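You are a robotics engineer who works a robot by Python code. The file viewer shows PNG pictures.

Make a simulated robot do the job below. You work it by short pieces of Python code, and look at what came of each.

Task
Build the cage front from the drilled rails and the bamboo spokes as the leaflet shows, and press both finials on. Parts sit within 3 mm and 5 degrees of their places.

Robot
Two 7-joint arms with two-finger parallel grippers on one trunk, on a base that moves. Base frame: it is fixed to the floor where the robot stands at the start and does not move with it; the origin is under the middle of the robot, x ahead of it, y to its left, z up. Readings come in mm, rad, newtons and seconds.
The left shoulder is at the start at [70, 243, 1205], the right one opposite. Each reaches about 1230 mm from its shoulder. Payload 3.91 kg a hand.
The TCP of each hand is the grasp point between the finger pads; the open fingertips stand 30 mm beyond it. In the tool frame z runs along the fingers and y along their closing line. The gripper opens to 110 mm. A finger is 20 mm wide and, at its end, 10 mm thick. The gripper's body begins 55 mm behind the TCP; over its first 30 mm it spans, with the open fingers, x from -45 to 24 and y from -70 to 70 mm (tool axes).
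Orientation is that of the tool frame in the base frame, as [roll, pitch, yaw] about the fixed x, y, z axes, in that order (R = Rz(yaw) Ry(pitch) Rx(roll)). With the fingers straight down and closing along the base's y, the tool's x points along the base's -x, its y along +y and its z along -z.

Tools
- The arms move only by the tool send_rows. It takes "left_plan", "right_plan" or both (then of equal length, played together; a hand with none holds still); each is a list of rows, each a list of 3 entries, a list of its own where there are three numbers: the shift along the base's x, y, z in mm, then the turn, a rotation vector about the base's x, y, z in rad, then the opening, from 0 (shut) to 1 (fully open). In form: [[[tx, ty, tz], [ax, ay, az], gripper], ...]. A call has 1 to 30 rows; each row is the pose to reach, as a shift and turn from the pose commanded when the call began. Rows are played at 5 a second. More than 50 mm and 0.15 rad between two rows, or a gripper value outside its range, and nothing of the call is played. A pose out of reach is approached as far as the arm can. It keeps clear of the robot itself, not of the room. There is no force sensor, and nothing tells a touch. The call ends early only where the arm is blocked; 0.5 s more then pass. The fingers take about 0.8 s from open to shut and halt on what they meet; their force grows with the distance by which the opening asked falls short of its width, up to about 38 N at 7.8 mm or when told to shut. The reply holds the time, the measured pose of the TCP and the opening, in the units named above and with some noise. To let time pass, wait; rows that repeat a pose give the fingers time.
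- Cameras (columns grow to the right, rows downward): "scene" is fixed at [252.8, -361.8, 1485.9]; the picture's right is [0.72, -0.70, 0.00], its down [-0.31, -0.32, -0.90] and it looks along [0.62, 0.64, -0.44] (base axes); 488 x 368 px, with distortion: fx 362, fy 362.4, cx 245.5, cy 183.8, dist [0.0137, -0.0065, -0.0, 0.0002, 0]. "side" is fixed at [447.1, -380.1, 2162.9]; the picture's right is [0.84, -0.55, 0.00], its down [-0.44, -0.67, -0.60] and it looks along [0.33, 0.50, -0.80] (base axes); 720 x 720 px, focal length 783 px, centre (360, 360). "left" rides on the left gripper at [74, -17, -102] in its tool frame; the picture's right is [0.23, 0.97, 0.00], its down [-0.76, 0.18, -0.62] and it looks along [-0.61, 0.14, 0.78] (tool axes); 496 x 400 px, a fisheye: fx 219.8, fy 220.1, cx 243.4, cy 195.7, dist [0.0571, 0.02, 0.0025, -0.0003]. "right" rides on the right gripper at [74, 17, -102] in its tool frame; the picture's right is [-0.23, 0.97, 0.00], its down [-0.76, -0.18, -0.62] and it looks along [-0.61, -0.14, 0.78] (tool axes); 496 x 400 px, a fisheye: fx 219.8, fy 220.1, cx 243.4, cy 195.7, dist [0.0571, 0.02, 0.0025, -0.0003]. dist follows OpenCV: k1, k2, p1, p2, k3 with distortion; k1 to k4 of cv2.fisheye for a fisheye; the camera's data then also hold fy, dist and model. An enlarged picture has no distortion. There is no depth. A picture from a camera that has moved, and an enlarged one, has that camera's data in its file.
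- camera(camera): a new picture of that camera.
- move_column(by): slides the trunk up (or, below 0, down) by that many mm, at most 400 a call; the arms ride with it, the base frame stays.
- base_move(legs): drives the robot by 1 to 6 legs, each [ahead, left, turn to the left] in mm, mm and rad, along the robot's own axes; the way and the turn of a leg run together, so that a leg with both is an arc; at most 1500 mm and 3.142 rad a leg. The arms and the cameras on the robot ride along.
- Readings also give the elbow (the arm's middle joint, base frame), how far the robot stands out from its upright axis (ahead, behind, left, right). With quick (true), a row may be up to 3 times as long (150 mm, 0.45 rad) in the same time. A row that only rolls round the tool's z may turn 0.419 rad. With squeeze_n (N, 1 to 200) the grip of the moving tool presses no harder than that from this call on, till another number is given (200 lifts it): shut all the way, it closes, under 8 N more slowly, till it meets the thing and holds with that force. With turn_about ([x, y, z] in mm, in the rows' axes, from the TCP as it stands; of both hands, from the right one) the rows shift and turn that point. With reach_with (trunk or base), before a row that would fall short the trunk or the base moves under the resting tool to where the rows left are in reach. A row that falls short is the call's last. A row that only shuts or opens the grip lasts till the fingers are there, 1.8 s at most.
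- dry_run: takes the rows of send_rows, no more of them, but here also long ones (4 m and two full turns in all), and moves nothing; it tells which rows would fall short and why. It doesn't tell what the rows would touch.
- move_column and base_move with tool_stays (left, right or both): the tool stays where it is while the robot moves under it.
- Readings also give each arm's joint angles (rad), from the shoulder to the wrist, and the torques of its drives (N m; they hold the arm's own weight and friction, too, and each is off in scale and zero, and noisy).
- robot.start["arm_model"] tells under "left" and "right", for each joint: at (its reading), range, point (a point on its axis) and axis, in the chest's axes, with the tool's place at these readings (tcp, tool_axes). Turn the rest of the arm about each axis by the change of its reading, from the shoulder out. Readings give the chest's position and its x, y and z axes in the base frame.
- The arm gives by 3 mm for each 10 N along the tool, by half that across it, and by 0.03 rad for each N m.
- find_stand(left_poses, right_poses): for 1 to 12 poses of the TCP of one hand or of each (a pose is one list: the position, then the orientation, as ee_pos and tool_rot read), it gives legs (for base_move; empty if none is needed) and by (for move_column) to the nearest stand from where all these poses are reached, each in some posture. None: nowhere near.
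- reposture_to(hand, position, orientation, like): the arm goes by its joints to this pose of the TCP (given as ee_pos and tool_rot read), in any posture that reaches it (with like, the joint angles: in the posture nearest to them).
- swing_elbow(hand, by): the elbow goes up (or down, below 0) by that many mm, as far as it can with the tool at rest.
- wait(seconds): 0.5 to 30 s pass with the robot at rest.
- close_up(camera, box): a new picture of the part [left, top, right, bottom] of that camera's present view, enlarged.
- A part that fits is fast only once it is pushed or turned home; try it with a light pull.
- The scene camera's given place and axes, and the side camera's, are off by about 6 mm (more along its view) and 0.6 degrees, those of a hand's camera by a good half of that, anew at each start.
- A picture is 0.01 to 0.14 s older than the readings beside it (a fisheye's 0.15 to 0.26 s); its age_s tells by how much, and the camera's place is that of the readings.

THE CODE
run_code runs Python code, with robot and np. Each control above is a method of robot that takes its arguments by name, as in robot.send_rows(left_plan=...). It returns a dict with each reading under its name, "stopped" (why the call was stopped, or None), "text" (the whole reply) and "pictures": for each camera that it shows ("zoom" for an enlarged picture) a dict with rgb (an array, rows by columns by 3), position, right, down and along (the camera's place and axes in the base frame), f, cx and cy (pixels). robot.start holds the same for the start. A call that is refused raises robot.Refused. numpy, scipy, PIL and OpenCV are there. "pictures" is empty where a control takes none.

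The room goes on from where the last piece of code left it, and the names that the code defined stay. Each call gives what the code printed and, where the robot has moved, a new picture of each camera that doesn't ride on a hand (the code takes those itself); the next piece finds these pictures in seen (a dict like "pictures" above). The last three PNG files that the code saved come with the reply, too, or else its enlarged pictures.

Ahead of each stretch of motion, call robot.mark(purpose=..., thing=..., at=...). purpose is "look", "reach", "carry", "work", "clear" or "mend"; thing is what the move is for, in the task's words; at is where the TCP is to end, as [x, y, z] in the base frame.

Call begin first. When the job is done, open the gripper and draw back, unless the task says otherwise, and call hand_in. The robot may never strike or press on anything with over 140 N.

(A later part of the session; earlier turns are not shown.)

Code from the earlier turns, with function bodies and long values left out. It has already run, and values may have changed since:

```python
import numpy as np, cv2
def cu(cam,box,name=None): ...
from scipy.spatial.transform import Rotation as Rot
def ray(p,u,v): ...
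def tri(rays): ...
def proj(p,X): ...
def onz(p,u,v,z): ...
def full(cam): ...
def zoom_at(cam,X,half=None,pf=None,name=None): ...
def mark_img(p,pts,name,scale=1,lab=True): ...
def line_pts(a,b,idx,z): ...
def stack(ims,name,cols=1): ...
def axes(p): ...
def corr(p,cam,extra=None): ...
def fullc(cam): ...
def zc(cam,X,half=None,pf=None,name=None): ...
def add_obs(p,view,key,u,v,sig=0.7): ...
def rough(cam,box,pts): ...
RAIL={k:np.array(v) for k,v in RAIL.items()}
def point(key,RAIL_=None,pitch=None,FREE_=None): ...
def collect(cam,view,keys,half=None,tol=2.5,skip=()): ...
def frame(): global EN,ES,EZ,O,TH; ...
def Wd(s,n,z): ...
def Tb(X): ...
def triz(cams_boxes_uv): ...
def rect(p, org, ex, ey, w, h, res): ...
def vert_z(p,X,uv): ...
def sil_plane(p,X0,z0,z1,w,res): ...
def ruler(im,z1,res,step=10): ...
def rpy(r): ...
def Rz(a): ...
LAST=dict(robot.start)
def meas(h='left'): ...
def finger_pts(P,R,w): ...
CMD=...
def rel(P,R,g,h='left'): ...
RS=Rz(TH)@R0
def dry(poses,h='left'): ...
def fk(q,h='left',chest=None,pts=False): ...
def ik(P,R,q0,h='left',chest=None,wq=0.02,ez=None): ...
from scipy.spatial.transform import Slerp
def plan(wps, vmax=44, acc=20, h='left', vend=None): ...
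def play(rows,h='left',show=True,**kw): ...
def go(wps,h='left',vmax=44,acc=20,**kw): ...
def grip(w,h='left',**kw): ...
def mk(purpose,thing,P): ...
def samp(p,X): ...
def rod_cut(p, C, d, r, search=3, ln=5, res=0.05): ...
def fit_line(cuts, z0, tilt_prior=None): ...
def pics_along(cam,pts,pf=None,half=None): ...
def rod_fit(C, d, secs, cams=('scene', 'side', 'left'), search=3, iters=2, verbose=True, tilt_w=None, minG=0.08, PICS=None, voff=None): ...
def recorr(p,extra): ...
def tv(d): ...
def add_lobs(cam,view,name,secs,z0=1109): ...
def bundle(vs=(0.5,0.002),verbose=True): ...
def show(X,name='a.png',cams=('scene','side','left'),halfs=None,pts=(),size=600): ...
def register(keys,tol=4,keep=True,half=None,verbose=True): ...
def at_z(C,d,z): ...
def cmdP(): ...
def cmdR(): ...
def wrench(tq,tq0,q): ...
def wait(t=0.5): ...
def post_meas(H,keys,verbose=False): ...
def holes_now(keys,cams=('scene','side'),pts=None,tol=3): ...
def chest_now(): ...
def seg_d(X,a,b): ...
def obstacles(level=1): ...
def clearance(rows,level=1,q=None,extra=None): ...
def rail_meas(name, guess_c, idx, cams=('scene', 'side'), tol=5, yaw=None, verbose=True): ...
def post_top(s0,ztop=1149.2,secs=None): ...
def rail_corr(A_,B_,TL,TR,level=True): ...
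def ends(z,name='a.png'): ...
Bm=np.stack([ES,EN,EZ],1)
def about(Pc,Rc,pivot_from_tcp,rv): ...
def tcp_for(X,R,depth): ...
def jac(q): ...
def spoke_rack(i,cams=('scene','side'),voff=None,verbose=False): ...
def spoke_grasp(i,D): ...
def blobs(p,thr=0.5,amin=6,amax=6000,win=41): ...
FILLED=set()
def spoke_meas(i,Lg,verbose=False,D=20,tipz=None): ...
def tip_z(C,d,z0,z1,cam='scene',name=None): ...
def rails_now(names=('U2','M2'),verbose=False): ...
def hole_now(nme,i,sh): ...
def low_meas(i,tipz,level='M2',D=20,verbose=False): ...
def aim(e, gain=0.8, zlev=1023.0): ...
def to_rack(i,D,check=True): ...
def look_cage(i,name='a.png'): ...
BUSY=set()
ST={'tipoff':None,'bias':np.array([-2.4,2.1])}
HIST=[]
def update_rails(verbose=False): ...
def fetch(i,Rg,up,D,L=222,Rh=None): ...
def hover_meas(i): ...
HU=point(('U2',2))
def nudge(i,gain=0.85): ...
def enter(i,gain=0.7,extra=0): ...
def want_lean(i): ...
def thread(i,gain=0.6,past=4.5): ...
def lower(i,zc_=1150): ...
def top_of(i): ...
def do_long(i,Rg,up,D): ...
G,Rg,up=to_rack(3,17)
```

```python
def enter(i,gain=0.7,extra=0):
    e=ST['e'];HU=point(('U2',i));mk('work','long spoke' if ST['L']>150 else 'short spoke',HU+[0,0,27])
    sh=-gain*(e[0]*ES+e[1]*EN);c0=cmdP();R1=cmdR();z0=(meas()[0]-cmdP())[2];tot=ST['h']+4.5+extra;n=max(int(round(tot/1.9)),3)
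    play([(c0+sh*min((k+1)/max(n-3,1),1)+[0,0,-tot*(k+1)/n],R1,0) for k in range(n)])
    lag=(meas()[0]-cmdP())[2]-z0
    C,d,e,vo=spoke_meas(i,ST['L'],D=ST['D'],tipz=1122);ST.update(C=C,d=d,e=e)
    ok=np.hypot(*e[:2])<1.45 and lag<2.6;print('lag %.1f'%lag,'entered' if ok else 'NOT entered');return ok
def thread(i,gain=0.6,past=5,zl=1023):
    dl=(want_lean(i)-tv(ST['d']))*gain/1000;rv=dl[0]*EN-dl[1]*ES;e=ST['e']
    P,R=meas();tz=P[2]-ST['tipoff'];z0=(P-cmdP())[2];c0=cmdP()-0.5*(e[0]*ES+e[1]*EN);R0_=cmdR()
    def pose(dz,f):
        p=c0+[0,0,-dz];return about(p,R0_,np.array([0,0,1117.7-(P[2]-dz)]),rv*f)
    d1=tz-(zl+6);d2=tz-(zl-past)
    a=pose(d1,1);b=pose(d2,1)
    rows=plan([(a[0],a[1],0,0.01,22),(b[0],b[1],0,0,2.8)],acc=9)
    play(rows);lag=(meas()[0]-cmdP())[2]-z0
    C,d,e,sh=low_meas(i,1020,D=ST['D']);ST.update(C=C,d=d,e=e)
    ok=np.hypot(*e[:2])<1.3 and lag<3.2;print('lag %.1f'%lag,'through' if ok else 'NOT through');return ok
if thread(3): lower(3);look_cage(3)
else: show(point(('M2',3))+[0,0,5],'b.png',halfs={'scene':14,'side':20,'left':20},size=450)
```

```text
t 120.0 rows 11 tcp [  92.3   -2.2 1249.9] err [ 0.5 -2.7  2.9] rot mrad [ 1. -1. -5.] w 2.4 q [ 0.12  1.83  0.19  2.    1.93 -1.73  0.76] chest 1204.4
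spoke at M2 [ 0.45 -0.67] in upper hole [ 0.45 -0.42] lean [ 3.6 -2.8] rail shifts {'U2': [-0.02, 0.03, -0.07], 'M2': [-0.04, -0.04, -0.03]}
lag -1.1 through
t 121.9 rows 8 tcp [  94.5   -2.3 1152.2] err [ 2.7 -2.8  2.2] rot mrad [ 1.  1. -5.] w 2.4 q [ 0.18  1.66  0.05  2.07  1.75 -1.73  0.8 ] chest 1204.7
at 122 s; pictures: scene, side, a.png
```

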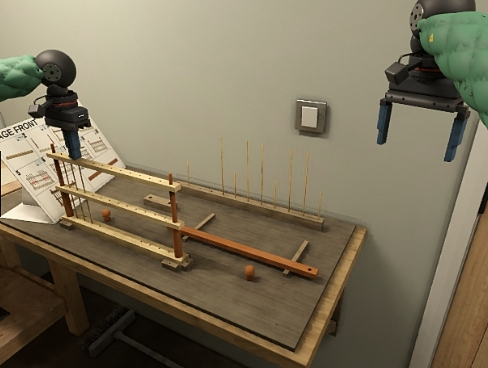

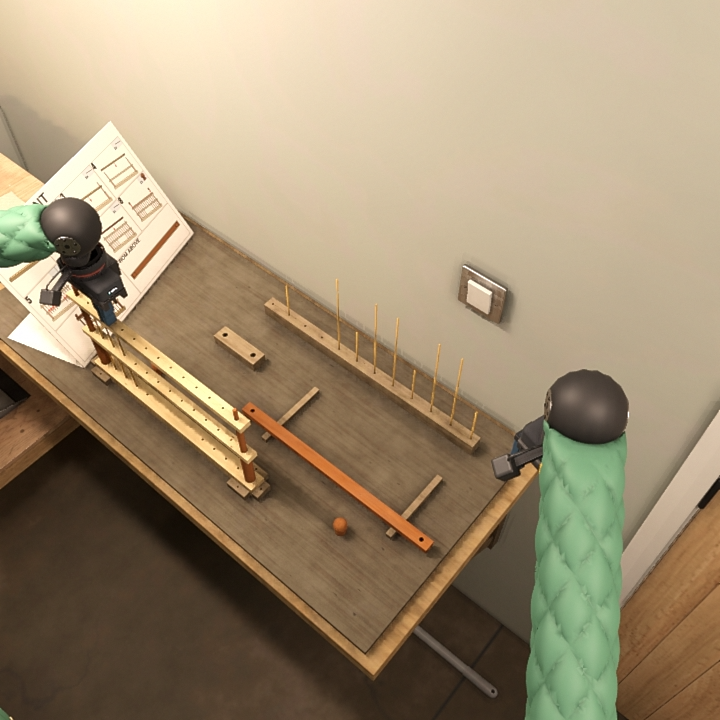

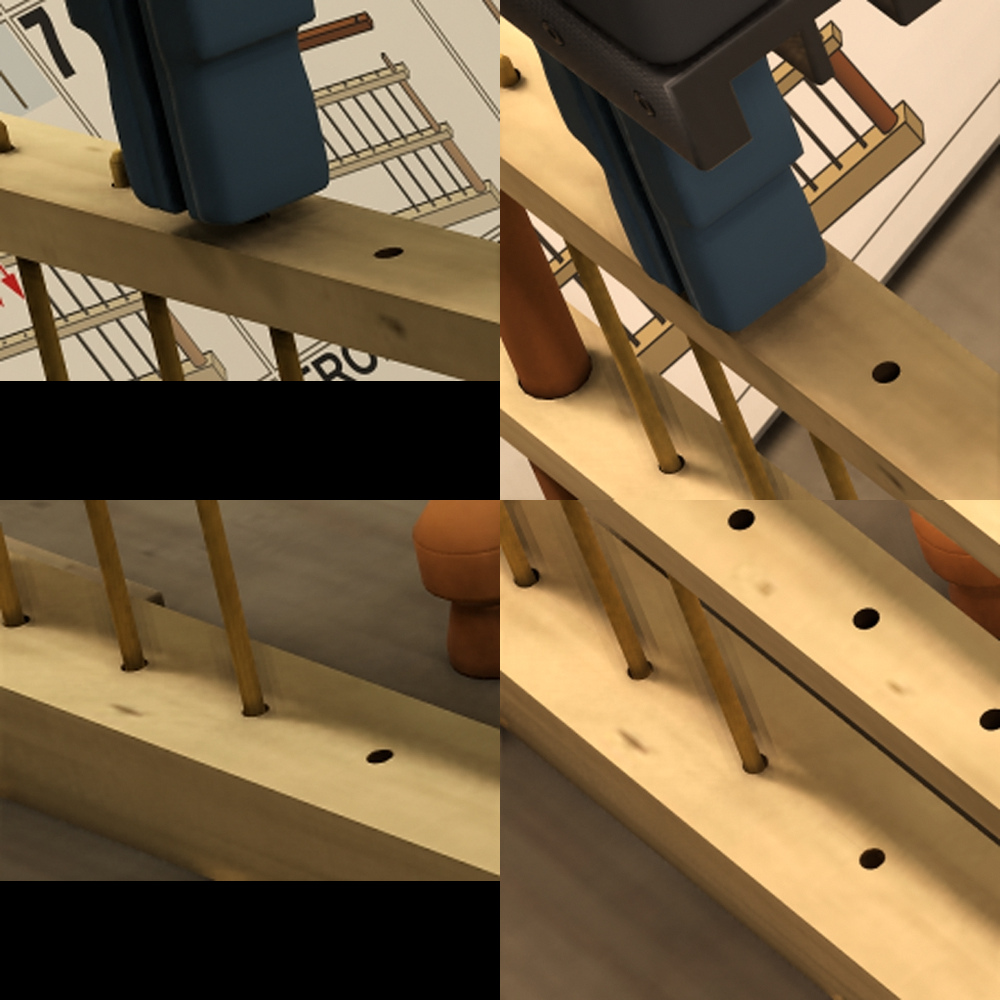

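```python
print(LAST['left_elbow'])
G,Rg,up=to_rack(4,17);FILLED.add(3)
stack([top_of(j) for j in sorted(FILLED)],'c.png',len(FILLED))
ST['bias']=np.array([-2.6,1.4])
print(do_long(4,Rg,up,17));print(LAST['left_elbow'])
```

```text
[97.6, 781.1, 1261.4]
min clearance forearm/body/camera/fingers [196. 113. 153.  51.] ik err 0.0 q end [-0.96  2.52  0.63  1.22  2.26 -1.32  0.55]
t 127.4 rows 16 tcp [ 335.   325.6 1131.9] err [ 1.4 -2.9  0.8] rot mrad [-1.  5.  0.] w 25.3 q [-0.97  2.49  0.7   1.24  2.2  -1.35  0.59] chest 1205.3
finger centre - aim [ 1.2 -0.6 -0.7]
t 130.3 rows 1 tcp [ 335.8  325.2 1133.5] err [ 2.2 -3.3  2.4] rot mrad [-6.  1. -1.] w 2.1 q [-0.97  2.49  0.7   1.23  2.2  -1.35  0.58] chest 1205.3
{'U2': ([0.99, -0.03], [402.59, -0.38]), 'M2': ([0.9, 0.2], [402.51, 0.13])}
t 134.6 rows 20 tcp [ 121.5   -3.  1362.2] err [-0.5 -4.2  3.1] rot mrad [-1. -2. -3.] w 2.1 q [-0.04  1.95  0.46  1.89  2.07 -1.82  0.77] chest 1203.9
wait t 135.1 err [-0.2 -4.1  3.3]
spoke at hole [-0.94 -2.63] lean [ 2.1 13.3] at pads [2.4 3.3]
tip above rail (by readings) 6.8 cmd-spoke [-1.66  4.03]
t 135.9 rows 2 tcp [ 124.     0.6 1358. ] err [ 1.3 -2.8  2.5] rot mrad [-3. -2. -3.] w 2.1 q [-0.04  1.95  0.46  1.89  2.07 -1.81  0.77] chest 1203.9
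wait t 136.4 err [ 1.3 -2.9  2.6]
spoke at hole [ 0.65 -0.01] lean [ 1.9 13.2] at pads [1.7 2.5]
tip above rail (by readings) 2.5 cmd-spoke [-2.5   3.51]
t 137.5 rows 4 tcp [ 122.6    0.7 1352.2] err [ 0.3 -2.7  3.7] rot mrad [-3. -2. -3.] w 2.1 q [-0.04  1.94  0.45  1.9   2.06 -1.8   0.77] chest 1203.9
spoke at hole [0.21 0.17] lean [ 1.8 14. ] at pads [2.6 2.6]
lag 1.1 entered
t 140.2 rows 11 tcp [ 123.1   -1.8 1254.5] err [ 1.  -3.7  7.4] rot mrad [ 1. -3. -4.] w 2.2 q [-0.05  1.82  0.38  2.01  1.93 -1.73  0.82] chest 1204.2
spoke at M2 [ 0.57 -2.06] in upper hole [0.34 0.09] lean [-0.3 17. ] rail shifts {'U2': [0.17, -0.36, 0.03], 'M2': [0.05, -0.22, 0.04]}
lag 3.7 NOT through
False
[109.5, 761.9, 1349.1]
at 140 s; pictures: scene, side, c.png, a.png, b.png
```

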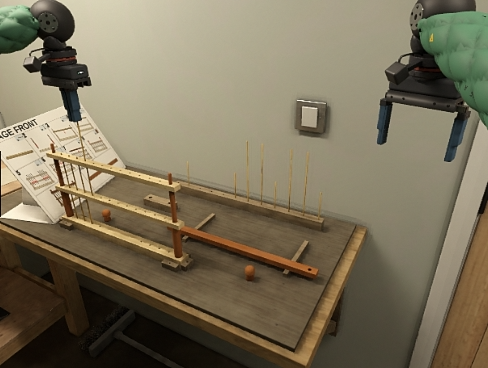

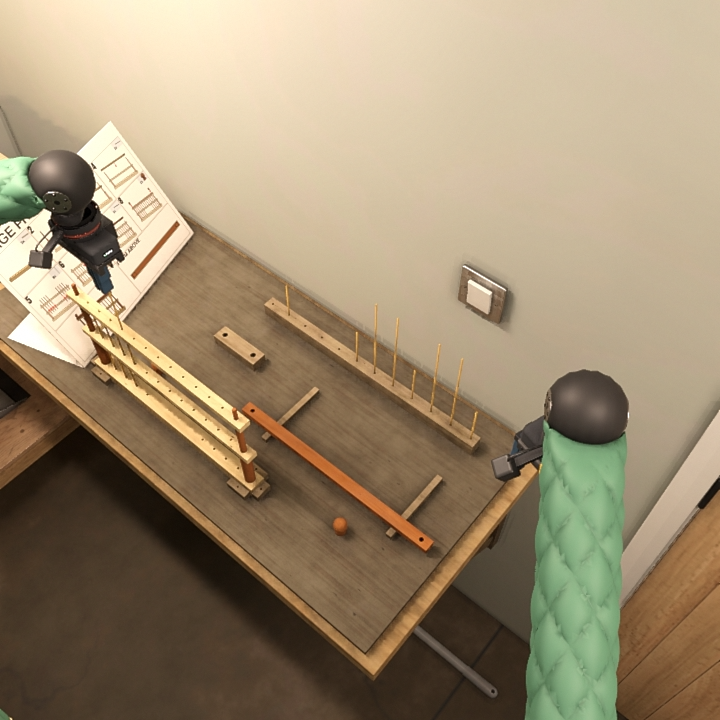

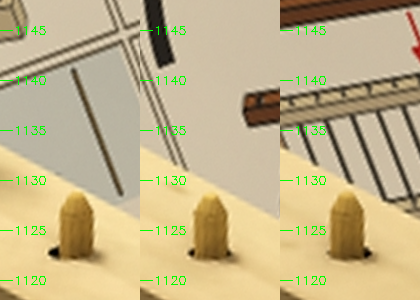

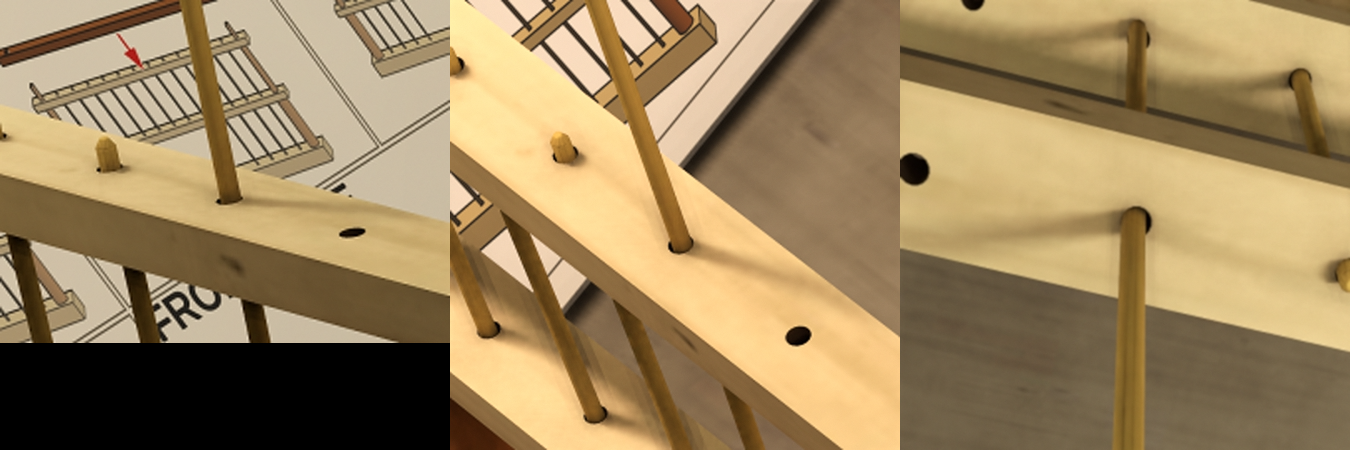

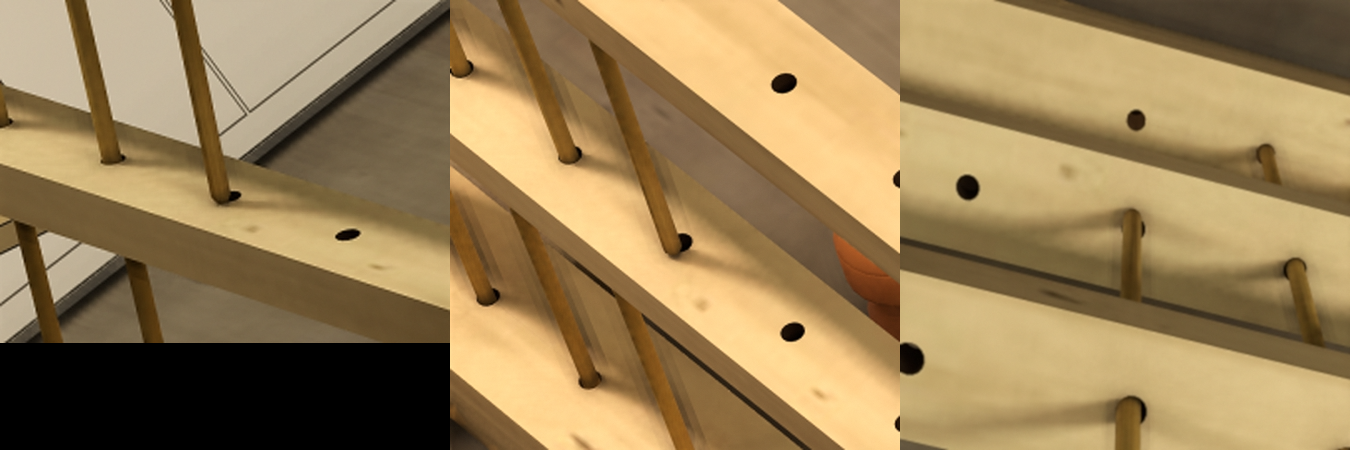

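```python
def line_pose(i,dz,grot=0.9,gpos=0.9):
    # hand pose, dz lower, that lays the held spoke on the line through both holes
    P,R=meas();C,d=ST['C'],ST['d'];zp=P[2]-25+ST['D']/2;Xg=at_z(C,d,zp);HU=point(('U2',i));wl=want_lean(i)/1000
    Xd=HU+(wl[0]*ES+wl[1]*EN)*(zp-dz-HU[2]);sh=Xd-Xg;sh[2]=0
    dl=(wl-tv(d)/1000)*grot;rv=dl[0]*EN-dl[1]*ES
    return about(cmdP()+sh*gpos+[0,0,-dz],cmdR(),Xg-P,rv)
mk('mend','long spoke',meas()[0]+[0,0,4])
c0=cmdP();R1=cmdR();a=line_pose(4,-8);print((a[0]-c0)@Bm)
mid_=Slerp([0,1],Rot.from_matrix([R1,a[1]]))(0.5).as_matrix()
play([(c0+[0,0,5],R1,0),((c0+a[0])/2+[0,0,3.5],mid_,0),(a[0],a[1],0)]);wait(0.5)
C,d,e,sh=low_meas(4,1026,D=17,verbose=True);ST.update(C=C,d=d,e=e)
print(tip_z(C,d,1023.5,1036),meas()[0][2]-ST['tipoff'])
ps=show(point(('M2',4))+[0,0,5],halfs={'scene':14,'side':20,'left':20},size=450)
```

```text
[-0.321 -2.163  7.939]
t 141.1 rows 3 tcp [ 122.5   -3.3 1257.5] err [ 0.8 -3.   2.5] rot mrad [ 1. -4. -5.] w 2.1 q [-0.03  1.81  0.38  2.02  1.92 -1.74  0.83] chest 1203.6
wait t 141.6 err [ 0.8 -2.7  2.4]
U2 shift s 0.08 n left 0.34 right -0.12 14
M2 shift s 0.01 n left 0.05 right -0.05 14
left24 7 res [0.06 0.01 0.04 0.02 0.04 0.06 0.05] off [ 0.1  -0.53 -0.18] [0.1 0.4 0.7]
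  scene [(11, 0.05, 1.62), (33, 0.05, 1.62), (55, 0.08, 1.65), (77, 0.13, 1.65), (-52, 0.22, 1.5), (-64, 0.05, 1.67), (-76, 0.05, 1.62), (-86, 0.02, 1.65)]
  side [(11, -0.05, 1.57), (33, -0.05, 1.62), (55, -0.28, 1.85), (77, -0.05, 1.62), (-52, -0.0, 1.57), (-64, -0.03, 1.6), (-76, -0.05, 1.62), (-86, -0.08, 1.65)]
  left [(11, -0.0, 1.62), (33, -0.0, 1.72), (55, -0.03, 1.7), (77, -0.02, 1.7), (-52, 0.04, 1.77), (-64, -0.18, 1.35), (-76, -0.03, 1.5), (-86, 0.04, 1.57)]
spoke at M2 [ 0.58 -0.76] in upper hole [ 0.16 -0.26] lean [-2.8  3.7] rail shifts {'U2': [0.08, 0.11, -0.23], 'M2': [0.01, -0.0, -0.05]}
1026.200000000009 1024.6000000000001
at 142 s; pictures: scene, side, a.png
```

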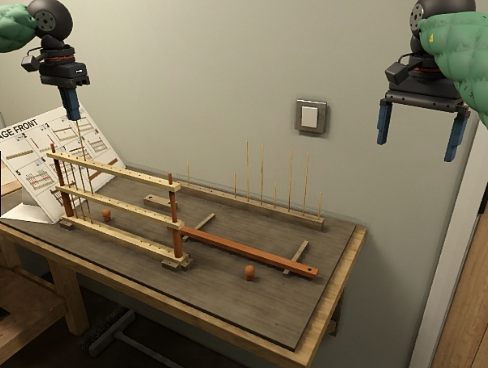

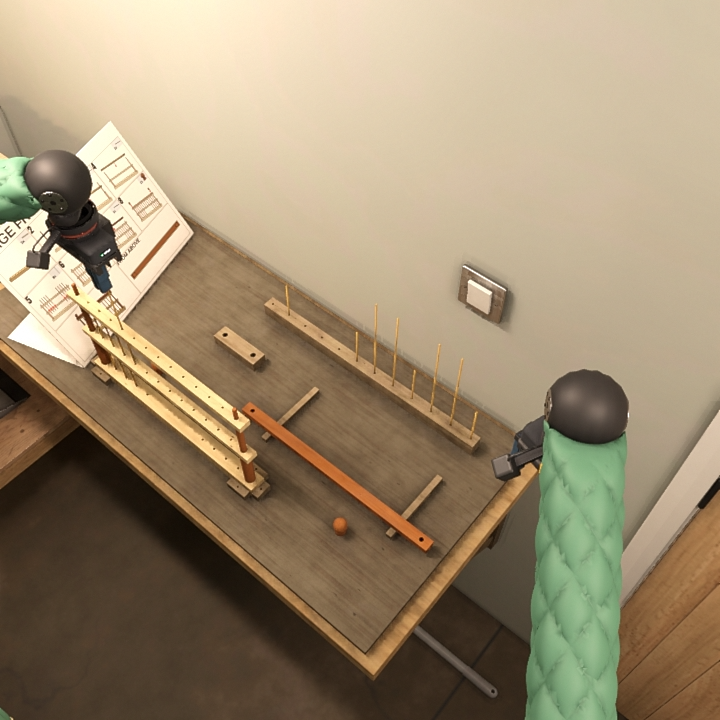

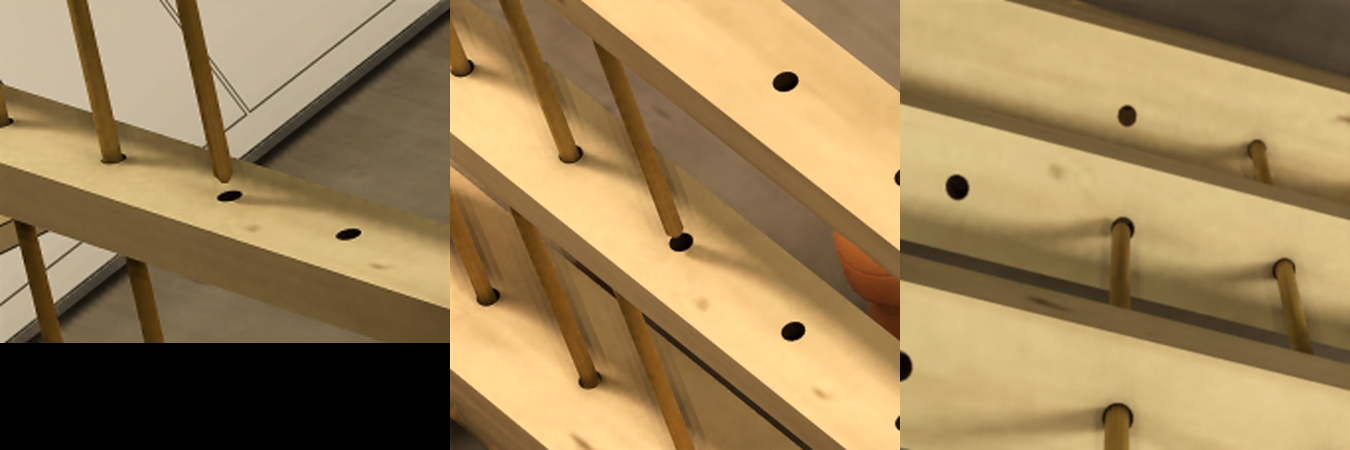

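```python
ST['tipoff']=meas()[0][2]-1026.4
mk('work','long spoke',point(('U2',4))+[0,0,27])
def second_entry(i,depth=5,grot=.5,gpos=.5):
    tz=meas()[0][2]-ST['tipoff'];tot=tz-1023+depth;z0=(meas()[0]-cmdP())[2]
    a=line_pose(i,0,grot,gpos);n=max(int(round(tot/2)),3)
    play([(a[0]+[0,0,-tot*(k+1)/n],a[1],0) for k in range(n)]);lag=(meas()[0]-cmdP())[2]-z0
    C,d,e,sh=low_meas(i,1020,D=ST['D']);ST.update(C=C,d=d,e=e)
    ok=np.hypot(*e[:2])<1.3 and lag<3.2;print('lag %.1f'%lag,'through' if ok else 'NOT through');return ok
def lower(i,zc_=1150):
    a=line_pose(i,cmdP()[2]-zc_,0.4,0.5)
    go([(a[0],a[1],0)],vmax=22,acc=8)
def thread(i,past=5,zl=1023):
    P,R=meas();tz=P[2]-ST['tipoff'];z0=(P-cmdP())[2]
    a=line_pose(i,tz-(zl+6),0.85,0.8);b=line_pose(i,tz-(zl-past),0.85,0.8)
    rows=plan([(a[0],a[1],0,0.01,22),(b[0],b[1],0,0,2.8)],acc=9)
    play(rows);lag=(meas()[0]-cmdP())[2]-z0
    C,d,e,sh=low_meas(i,1020,D=ST['D']);ST.update(C=C,d=d,e=e)
    ok=np.hypot(*e[:2])<1.3 and lag<3.2;print('lag %.1f'%lag,'through' if ok else 'NOT through');return ok
if second_entry(4): lower(4);look_cage(4)
else: show(point(('M2',4))+[0,0,5],'b.png',halfs={'scene':14,'side':20,'left':20},size=450)
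print(LAST['left_elbow'])
```

```text
t 142.9 rows 4 tcp [ 122.    -4.1 1249.4] err [ 0.1 -3.4  2.8] rot mrad [ 0. -4. -4.] w 2.1 q [-0.03  1.8   0.37  2.03  1.9  -1.73  0.83] chest 1203.7
spoke at M2 [-0.37  0.31] in upper hole [-0.44  0.28] lean [-0.9 -1.8] rail shifts {'U2': [-0.22, 0.2, -0.15], 'M2': [-0.11, 0.07, -0.06]}
lag 0.4 through
t 145.0 rows 8 tcp [ 123.3   -3.  1151.6] err [ 1.1 -2.1  1.6] rot mrad [-0. -2. -4.] w 2.1 q [-0.07  1.69  0.29  2.11  1.76 -1.67  0.86] chest 1203.2
[106.9, 776.5, 1277.7]
at 145 s; pictures: scene, side, a.png
```

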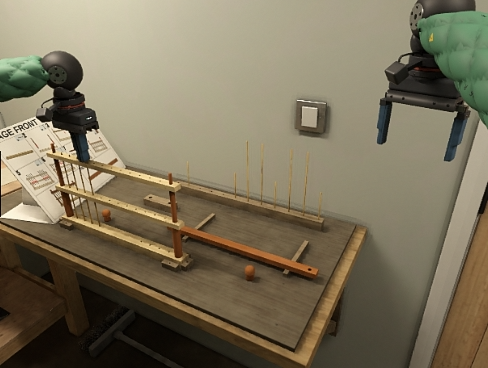

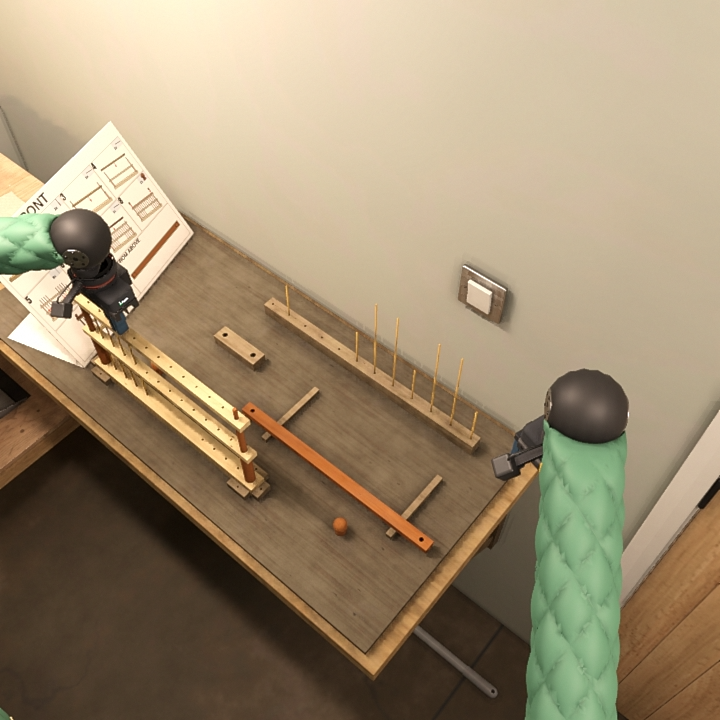

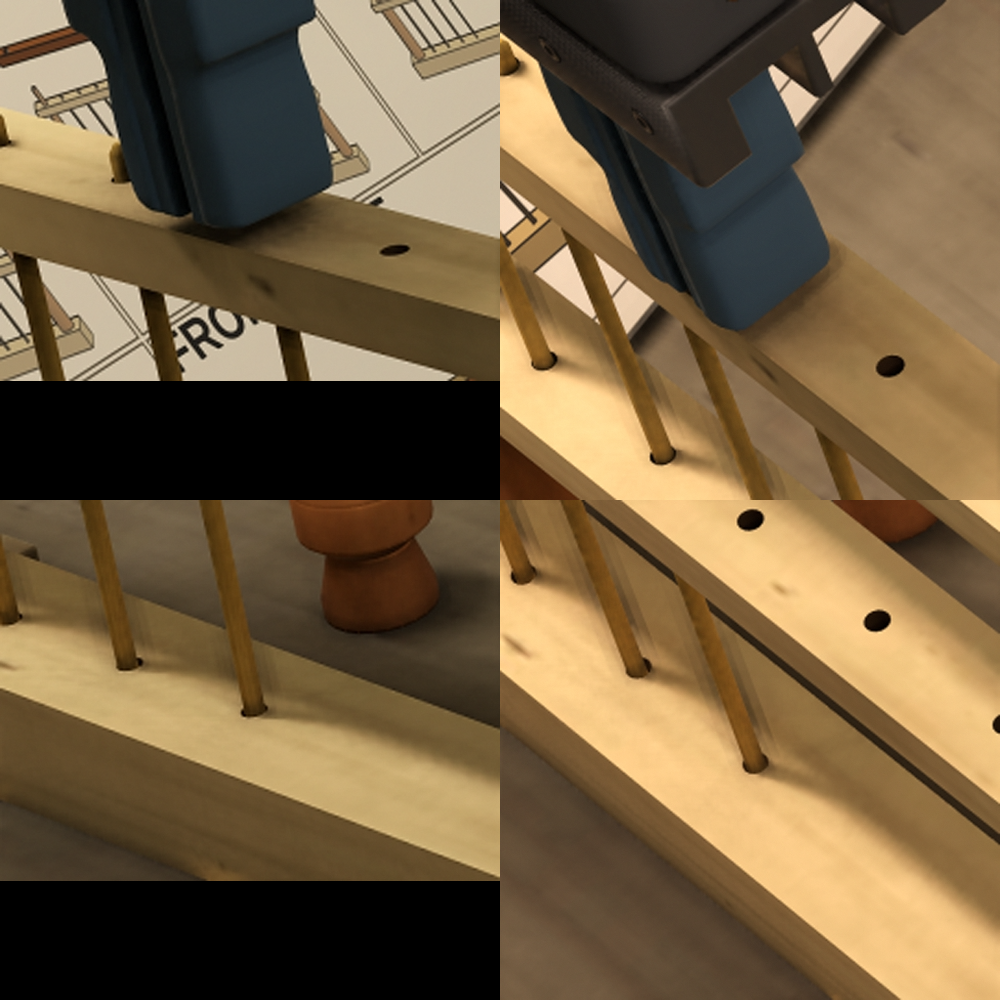

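```python
qa,e_,el,mg=ik(cmdP()+[0,0,100],RS,np.array(LAST['left_joint angles']),chest=chest_now(),wq=0.1);print(qa,el)
for tgt in [(260,110,1260),(330,180,1250),(400,270,1250)]:
  for q0 in ([2.1,1.0,-1.85,1.7,1.85,-1.7,0.9],[2.3,1.0,-2.1,1.7,1.9,-1.6,0.9]):
    qb,e_,el,mg=ik(Wd(*tgt),RS,np.array(q0),chest=chest_now());print(tgt,qb.round(2),el.round(0),round(mg,2))
    out=[]
    for t in np.linspace(0,1,9):
        p,r_,pp_,_=fk(qa+(qb-qa)*t,chest=chest_now(),pts=True);out.append(tuple(int(x) for x in Tb(p)))
    print('   ',out)
```

```text
[-0.059  1.829  0.377  2.007  1.942 -1.736  0.818] [ 122.981  765.093 1344.596]
(260, 110, 1260) [ 2.16  1.13 -1.84  1.79  1.87 -1.78  0.95] [ 304.  719. 1335.] 0.23
    [(122, 0, 1249), (79, 0, 1227), (64, 8, 1198), (78, 24, 1173), (113, 46, 1160), (160, 69, 1162), (207, 87, 1181), (243, 101, 1214), (260, 110, 1259)]
(260, 110, 1260) [ 2.36  1.09 -2.1   1.79  1.94 -1.69  0.92] [ 289.  711. 1380.] 0.32
    [(122, 0, 1249), (79, 0, 1222), (70, 9, 1188), (92, 28, 1160), (136, 50, 1147), (189, 72, 1153), (236, 89, 1175), (263, 101, 1210), (260, 110, 1259)]
(330, 180, 1250) [ 2.1   0.96 -1.85  1.61  1.87 -1.71  0.93] [ 380.  667. 1358.] 0.29
    [(122, 0, 1249), (74, 8, 1218), (62, 27, 1179), (85, 54, 1145), (134, 87, 1126), (197, 118, 1129), (260, 144, 1151), (308, 164, 1192), (329, 179, 1249)]
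(330, 180, 1250) [ 2.25  0.92 -2.08  1.61  1.97 -1.61  0.89] [ 367.  655. 1406.] 0.4
    [(122, 0, 1249), (76, 8, 1212), (70, 28, 1167), (103, 57, 1131), (163, 89, 1113), (233, 119, 1118), (294, 142, 1143), (330, 162, 1186), (329, 179, 1249)]
(400, 270, 1250) [ 2.02  0.75 -1.84  1.32  1.87 -1.69  0.84] [ 463.  588. 1369.] 0.32
    [(122, 0, 1249), (64, 21, 1209), (50, 52, 1157), (80, 94, 1110), (144, 140, 1084), (227, 183, 1085), (307, 218, 1113), (369, 247, 1167), (399, 269, 1249)]
(400, 270, 1250) [ 2.14  0.71 -2.05  1.32  1.99 -1.6   0.8 ] [ 452.  575. 1412.] 0.41
    [(122, 0, 1249), (67, 20, 1203), (60, 52, 1144), (100, 94, 1095), (175, 139, 1070), (263, 180, 1072), (341, 213, 1102), (390, 242, 1159), (399, 269, 1249)]
at 145 s; pictures: none, as the robot has not moved
```

```python
c0=cmdP();R1=cmdR()
mk('clear','long spoke',Wd(135,30,1272))
play([(c0,R1,12/110),(c0+[0,0,0.5],R1,12/110)],show=False)
go([(c0+[0,0,55],R1,14/110,30),(Wd(135,30,1272),RS,24/110)]);FILLED.add(4)
stack([top_of(j) for j in sorted(FILLED)],'c.png',len(FILLED))
Pt=Wd(265,115,1278)
qb,e_,el,mg=ik(Pt,RS,np.array([2.25,1.05,-1.95,1.75,1.9,-1.7,0.9]),chest=chest_now());print(qb,el)
G,Rg,up=spoke_grasp(6,17);mk('reach','long spoke',G)
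def eul(R): return [float(x) for x in Rot.from_matrix(R).as_euler('xyz')]
r=robot.reposture_to(hand='left',position=[float(x) for x in Pt],orientation=eul(RS),like=[float(x) for x in qb])
print(r['text'],r['stopped'])
LAST.update({k:v for k,v in r.items() if k!='pictures'});CMD['left']=[Pt.copy(),RS.copy(),24/110]
P,R=meas();print((P-Pt)@Bm,Rot.from_matrix(R@RS.T).as_rotvec()@Bm*1000)
```

```text
t 147.5 rows 6 tcp [ 135.8   26.5 1273. ] err [ 0.8 -3.5  1. ] rot mrad [ 2.  2. -1.] w 23.3 q [-0.13  1.93  0.41  1.94  1.99 -1.68  0.78] chest 1203.6
[ 2.271  1.091 -1.958  1.761  1.921 -1.751  0.934] [ 304.096  710.686 1365.865]
time_s: 156.8
left_ee_pos: [717.1, 448.5, 1279.7]
left_tool_rot: [3.141, -0.003, -2.845]
left_width: 23.3
left_joint angles: [2.206, 1.11, -1.869, 1.772, 1.89, -1.78, 0.949]
left_joint torques: [35.58, -20.28, 17.82, -6.57, -0.11, -0.09, -0.16]
left_elbow: [295.4, 710.0, 1362.2]
right_ee_pos: [902.1, -130.2, 1267.9]
right_tool_rot: [-3.136, -0.003, 3.141]
right_width: 110.1
right_joint angles: [1.691, 0.48, -1.253, 1.328, -1.56, 1.953, -2.276]
right_joint torques: [53.08, -0.11, 13.58, -0.84, -0.33, 0.24, -0.03]
right_elbow: [562.7, -460.4, 1276.5]
trunk travel left (down, up): [-650.0, 290.0]
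robot x, y, heading: [-1.1, 0.8, 0.002]
stands out: [968.0, 270.0, 804.0, 554.0]
chest position: [12.4, 2.5, 1205.7]
chest axes: [[0.9999, 0.0, -0.0101], [0.0, 1.0, -0.0023], [0.0101, 0.0023, 0.9999]] None
[-1.772  0.738  1.7  ] [-3.001  0.586  2.46 ]
at 157 s; pictures: scene, side, c.png
```

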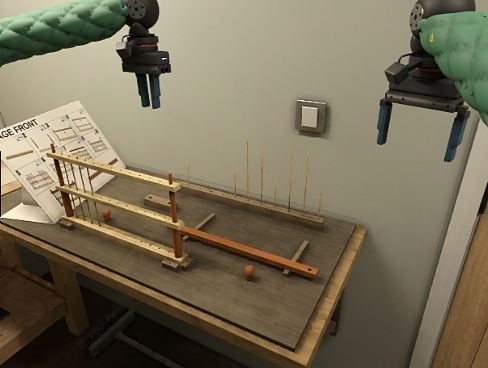

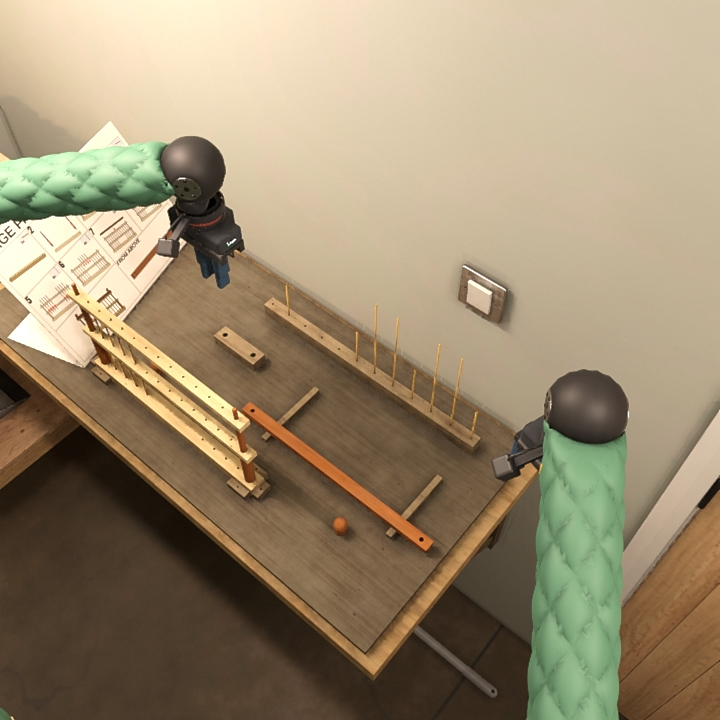

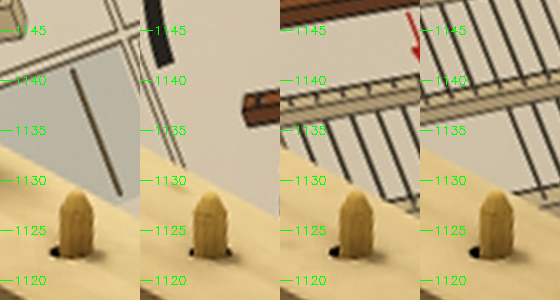

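```python
print(dry([(Wd(425,325,1130),RS),(Wd(425,325,1190),RS),(Wd(279,0,1390),RS),(Wd(279,0,1150),RS),(Wd(609,325,1190),RS),(Wd(609,325,1130),RS),(Wd(609,325,1190),RS),(Wd(372,0,1390),RS),(Wd(372,0,1150),RS)])[:200])
print(dry([(Wd(655,321,1080),RS),(Wd(655,321,1020),RS),(Wd(248,0,1280),RS),(Wd(248,0,1150),RS),(Wd(196,321,1020),RS),(Wd(155,0,1280),RS),(Wd(155,0,1150),RS),(Wd(80,80,1200),RS),(Wd(80,63,935),RS),(Wd(0,0,1210),RS)])[:200])
BIAS=0.3*EN+1.0*ES+np.array([0,0,-1.5])
go([(G+BIAS+up*55,Rg,24/110,35),(G+BIAS,Rg,24/110,0,14)])
P,R=meas();print('finger centre - aim',((P+R@[1,0,0]-G)@Bm).round(1))
def finger_check(name='b.png',w=24):
    P,R=meas();fp=[P+R@np.array([1+x,sy*(w/2+0.7),24.9]) for sy in(-1,1) for x in(-9.4,9.4)]
    return show(P+R@[0,0,20],name,cams=('scene','side','left'),halfs={'left':40,'scene':14,'side':20},size=550,pts=fp)
ps=finger_check()
```

```text
every row is in reach
every row is in reach
t 159.7 rows 12 tcp [ 428.6  327.  1134.1] err [2.2 0.5 3. ] rot mrad [-2.  2. -1.] w 23.3 q [ 1.89  0.67 -1.89  1.19  1.87 -1.57  0.77] chest 1203.2
finger centre - aim [ 3.2 -0.2  1.5]
at 160 s; pictures: scene, side, b.png
```

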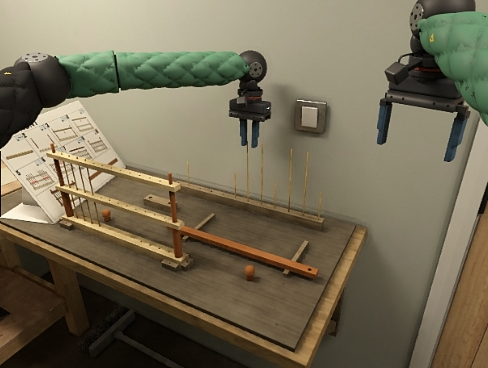

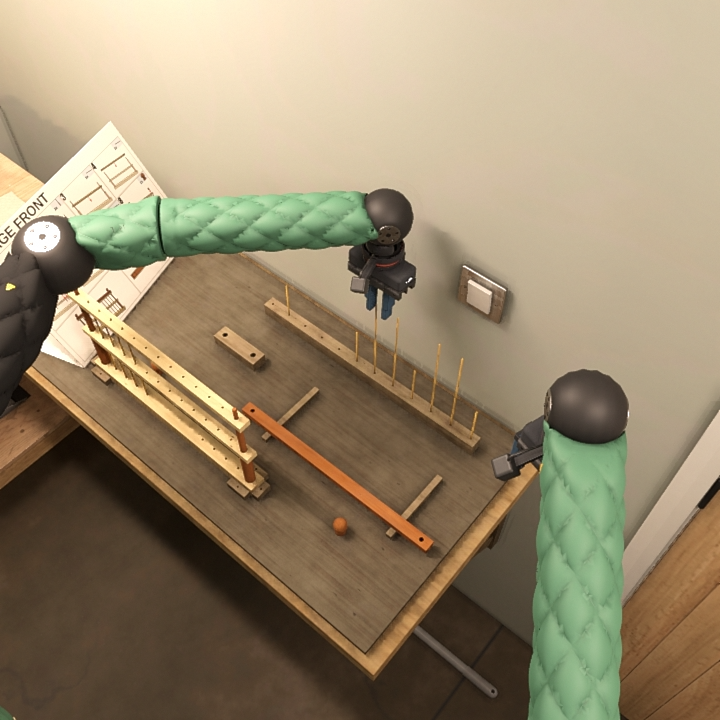

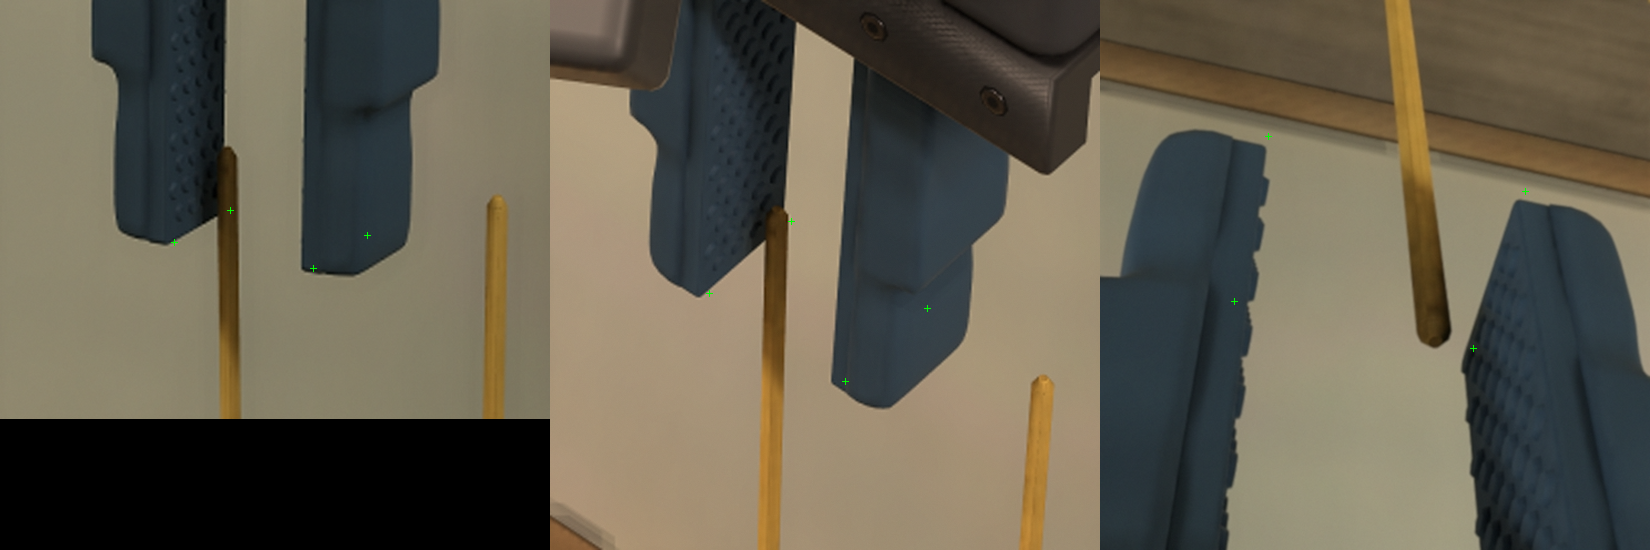

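```python
def trim_at_rack(G):
    P,R=meas();e=(P+R@[1,0,0]-G)@Bm
    if abs(e[0])>2.2 or abs(e[1])>3 or abs(e[2])>3:
        play([(cmdP()-0.7*(Bm@e),cmdR(),16/110)])
trim_at_rack(G)
ST['bias']=np.array([-0.8,-1.5])
print(do_long(9,Rg,up,17));print(LAST['left_elbow'])
```

```text
t 160.5 rows 1 tcp [ 424.5  325.8 1130.7] err [ 0.3 -0.8  0.7] rot mrad [-4. -1. -2.] w 17.0 q [ 1.89  0.67 -1.89  1.19  1.87 -1.57  0.77] chest 1203.2
t 161.7 rows 1 tcp [ 424.5  325.8 1130.7] err [ 0.3 -0.8  0.7] rot mrad [-1. -1. -1.] w 1.8 q [ 1.89  0.67 -1.89  1.19  1.86 -1.57  0.77] chest 1203.2
{'U2': ([0.84, 0.34], [402.45, -0.34]), 'M2': ([0.89, 0.32], [402.49, 0.07])}
t 165.9 rows 19 tcp [ 277.3   -2.5 1356.6] err [-0.8 -0.8  0.3] rot mrad [-1.  1. -1.] w 1.8 q [ 2.35  1.15 -1.8   1.95  2.04 -1.9   1.13] chest 1204.9
wait t 166.4 err [-0.8 -0.7  0.5]
spoke at hole [-0.45 -2.47] lean [ 3.3 10.1] at pads [1.9 2.1]
tip above rail (by readings) 4.0 cmd-spoke [-0.35  0.97]
t 167.2 rows 2 tcp [ 278.    -0.2 1356.7] err [-0.5 -0.5  1.2] rot mrad [-1.  1. -1.] w 1.8 q [ 2.35  1.15 -1.8   1.94  2.04 -1.9   1.12] chest 1204.9
wait t 167.7 err [-0.5 -0.5  1.2]
spoke at hole [-0.58  0.  ] lean [ 2.4 10.6] at pads [0.9 2.5]
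tip above rail (by readings) 3.9 cmd-spoke [0.14 0.47]
t 168.8 rows 4 tcp [ 278.8    0.8 1347. ] err [-0.   0.5 -0.1] rot mrad [-1.  1.  1.] w 1.8 q [ 2.34  1.16 -1.8   1.95  2.03 -1.88  1.13] chest 1204.9
spoke at hole [0.42 0.05] lean [ 3.1 10.4] at pads [1.2 1.4]
lag -1.3 entered
t 171.4 rows 11 tcp [ 279.4   -1.7 1248.7] err [1.5 0.1 0.7] rot mrad [-0.  1. -1.] w 1.8 q [ 2.25  1.22 -1.86  2.07  1.92 -1.76  1.14] chest 1202.0
spoke at M2 [0.06 0.33] in upper hole [-0.01  0.84] lean [1.2 1.6] rail shifts {'U2': [0.37, -0.17, 0.09], 'M2': [0.14, -0.08, 0.03]}
lag 0.7 through
t 173.5 rows 8 tcp [ 276.7   -0.9 1150.5] err [-1.   1.4  0.5] rot mrad [-2.  2. -1.] w 1.8 q [ 2.17  1.26 -1.95  2.14  1.81 -1.63  1.14] chest 1202.4
True
[238.0, 748.2, 1302.7]
at 173 s; pictures: scene, side, a.png
```

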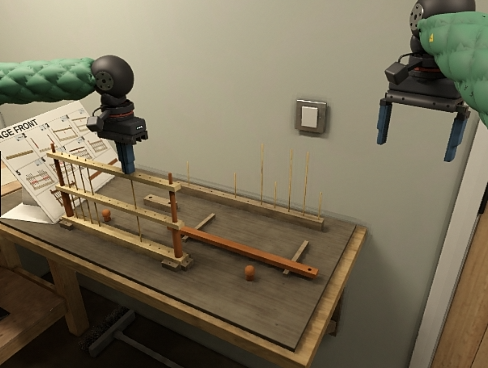

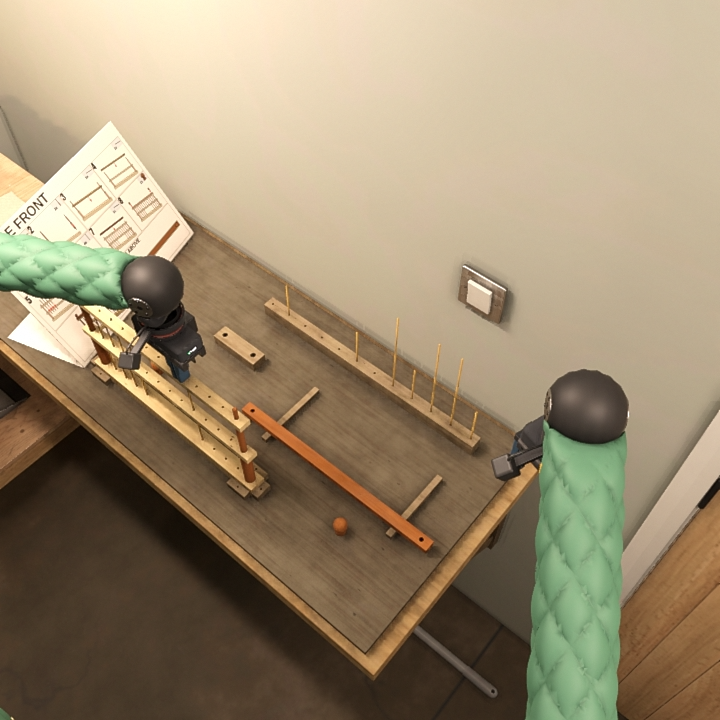

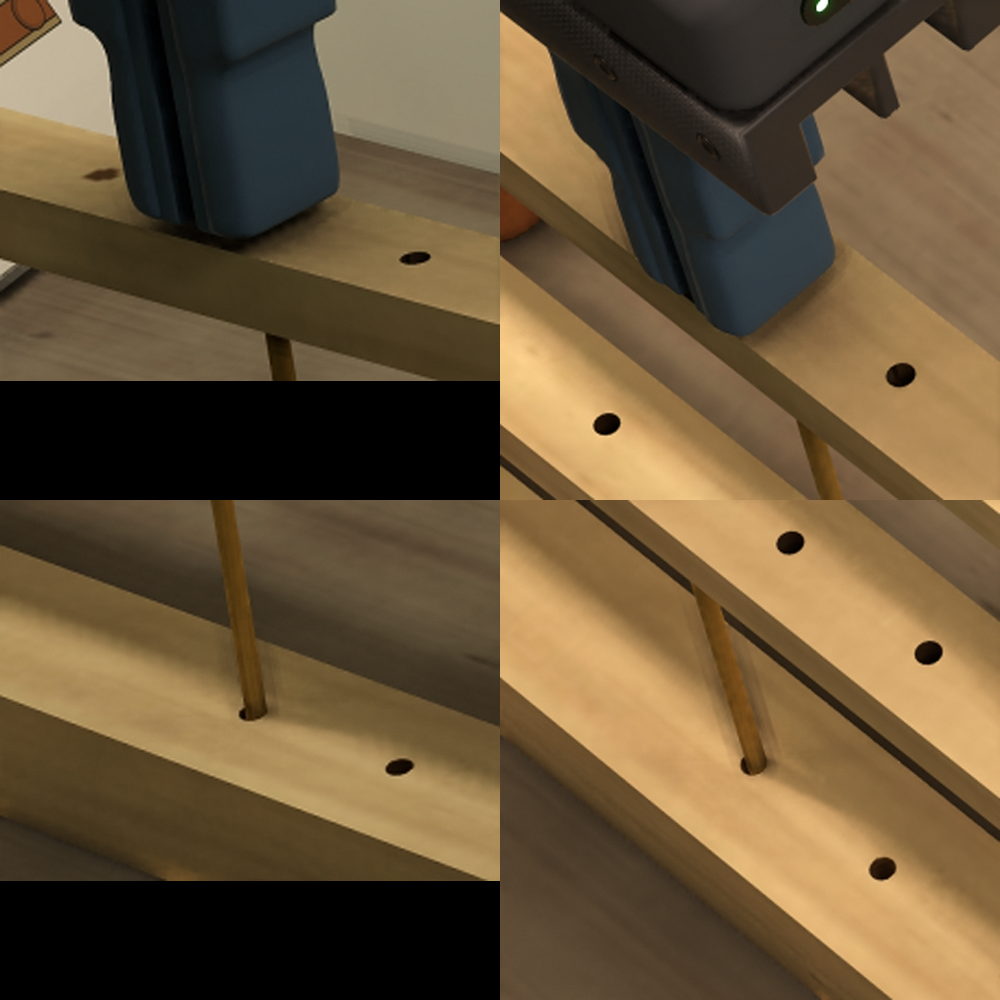

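```python
s1=zc('scene',Wd(590,402,1185),24);s2=zc('side',Wd(590,402,1185),40);s3=zc('right',Wd(590,402,1185),32)
stack([cv2.resize(q['rgb'],None,fx=600/q['rgb'].shape[1],fy=600/q['rgb'].shape[1]) for q in (s1,s2,s3)],'a.png',3)
```

```text
at 173 s; pictures: a.png
```

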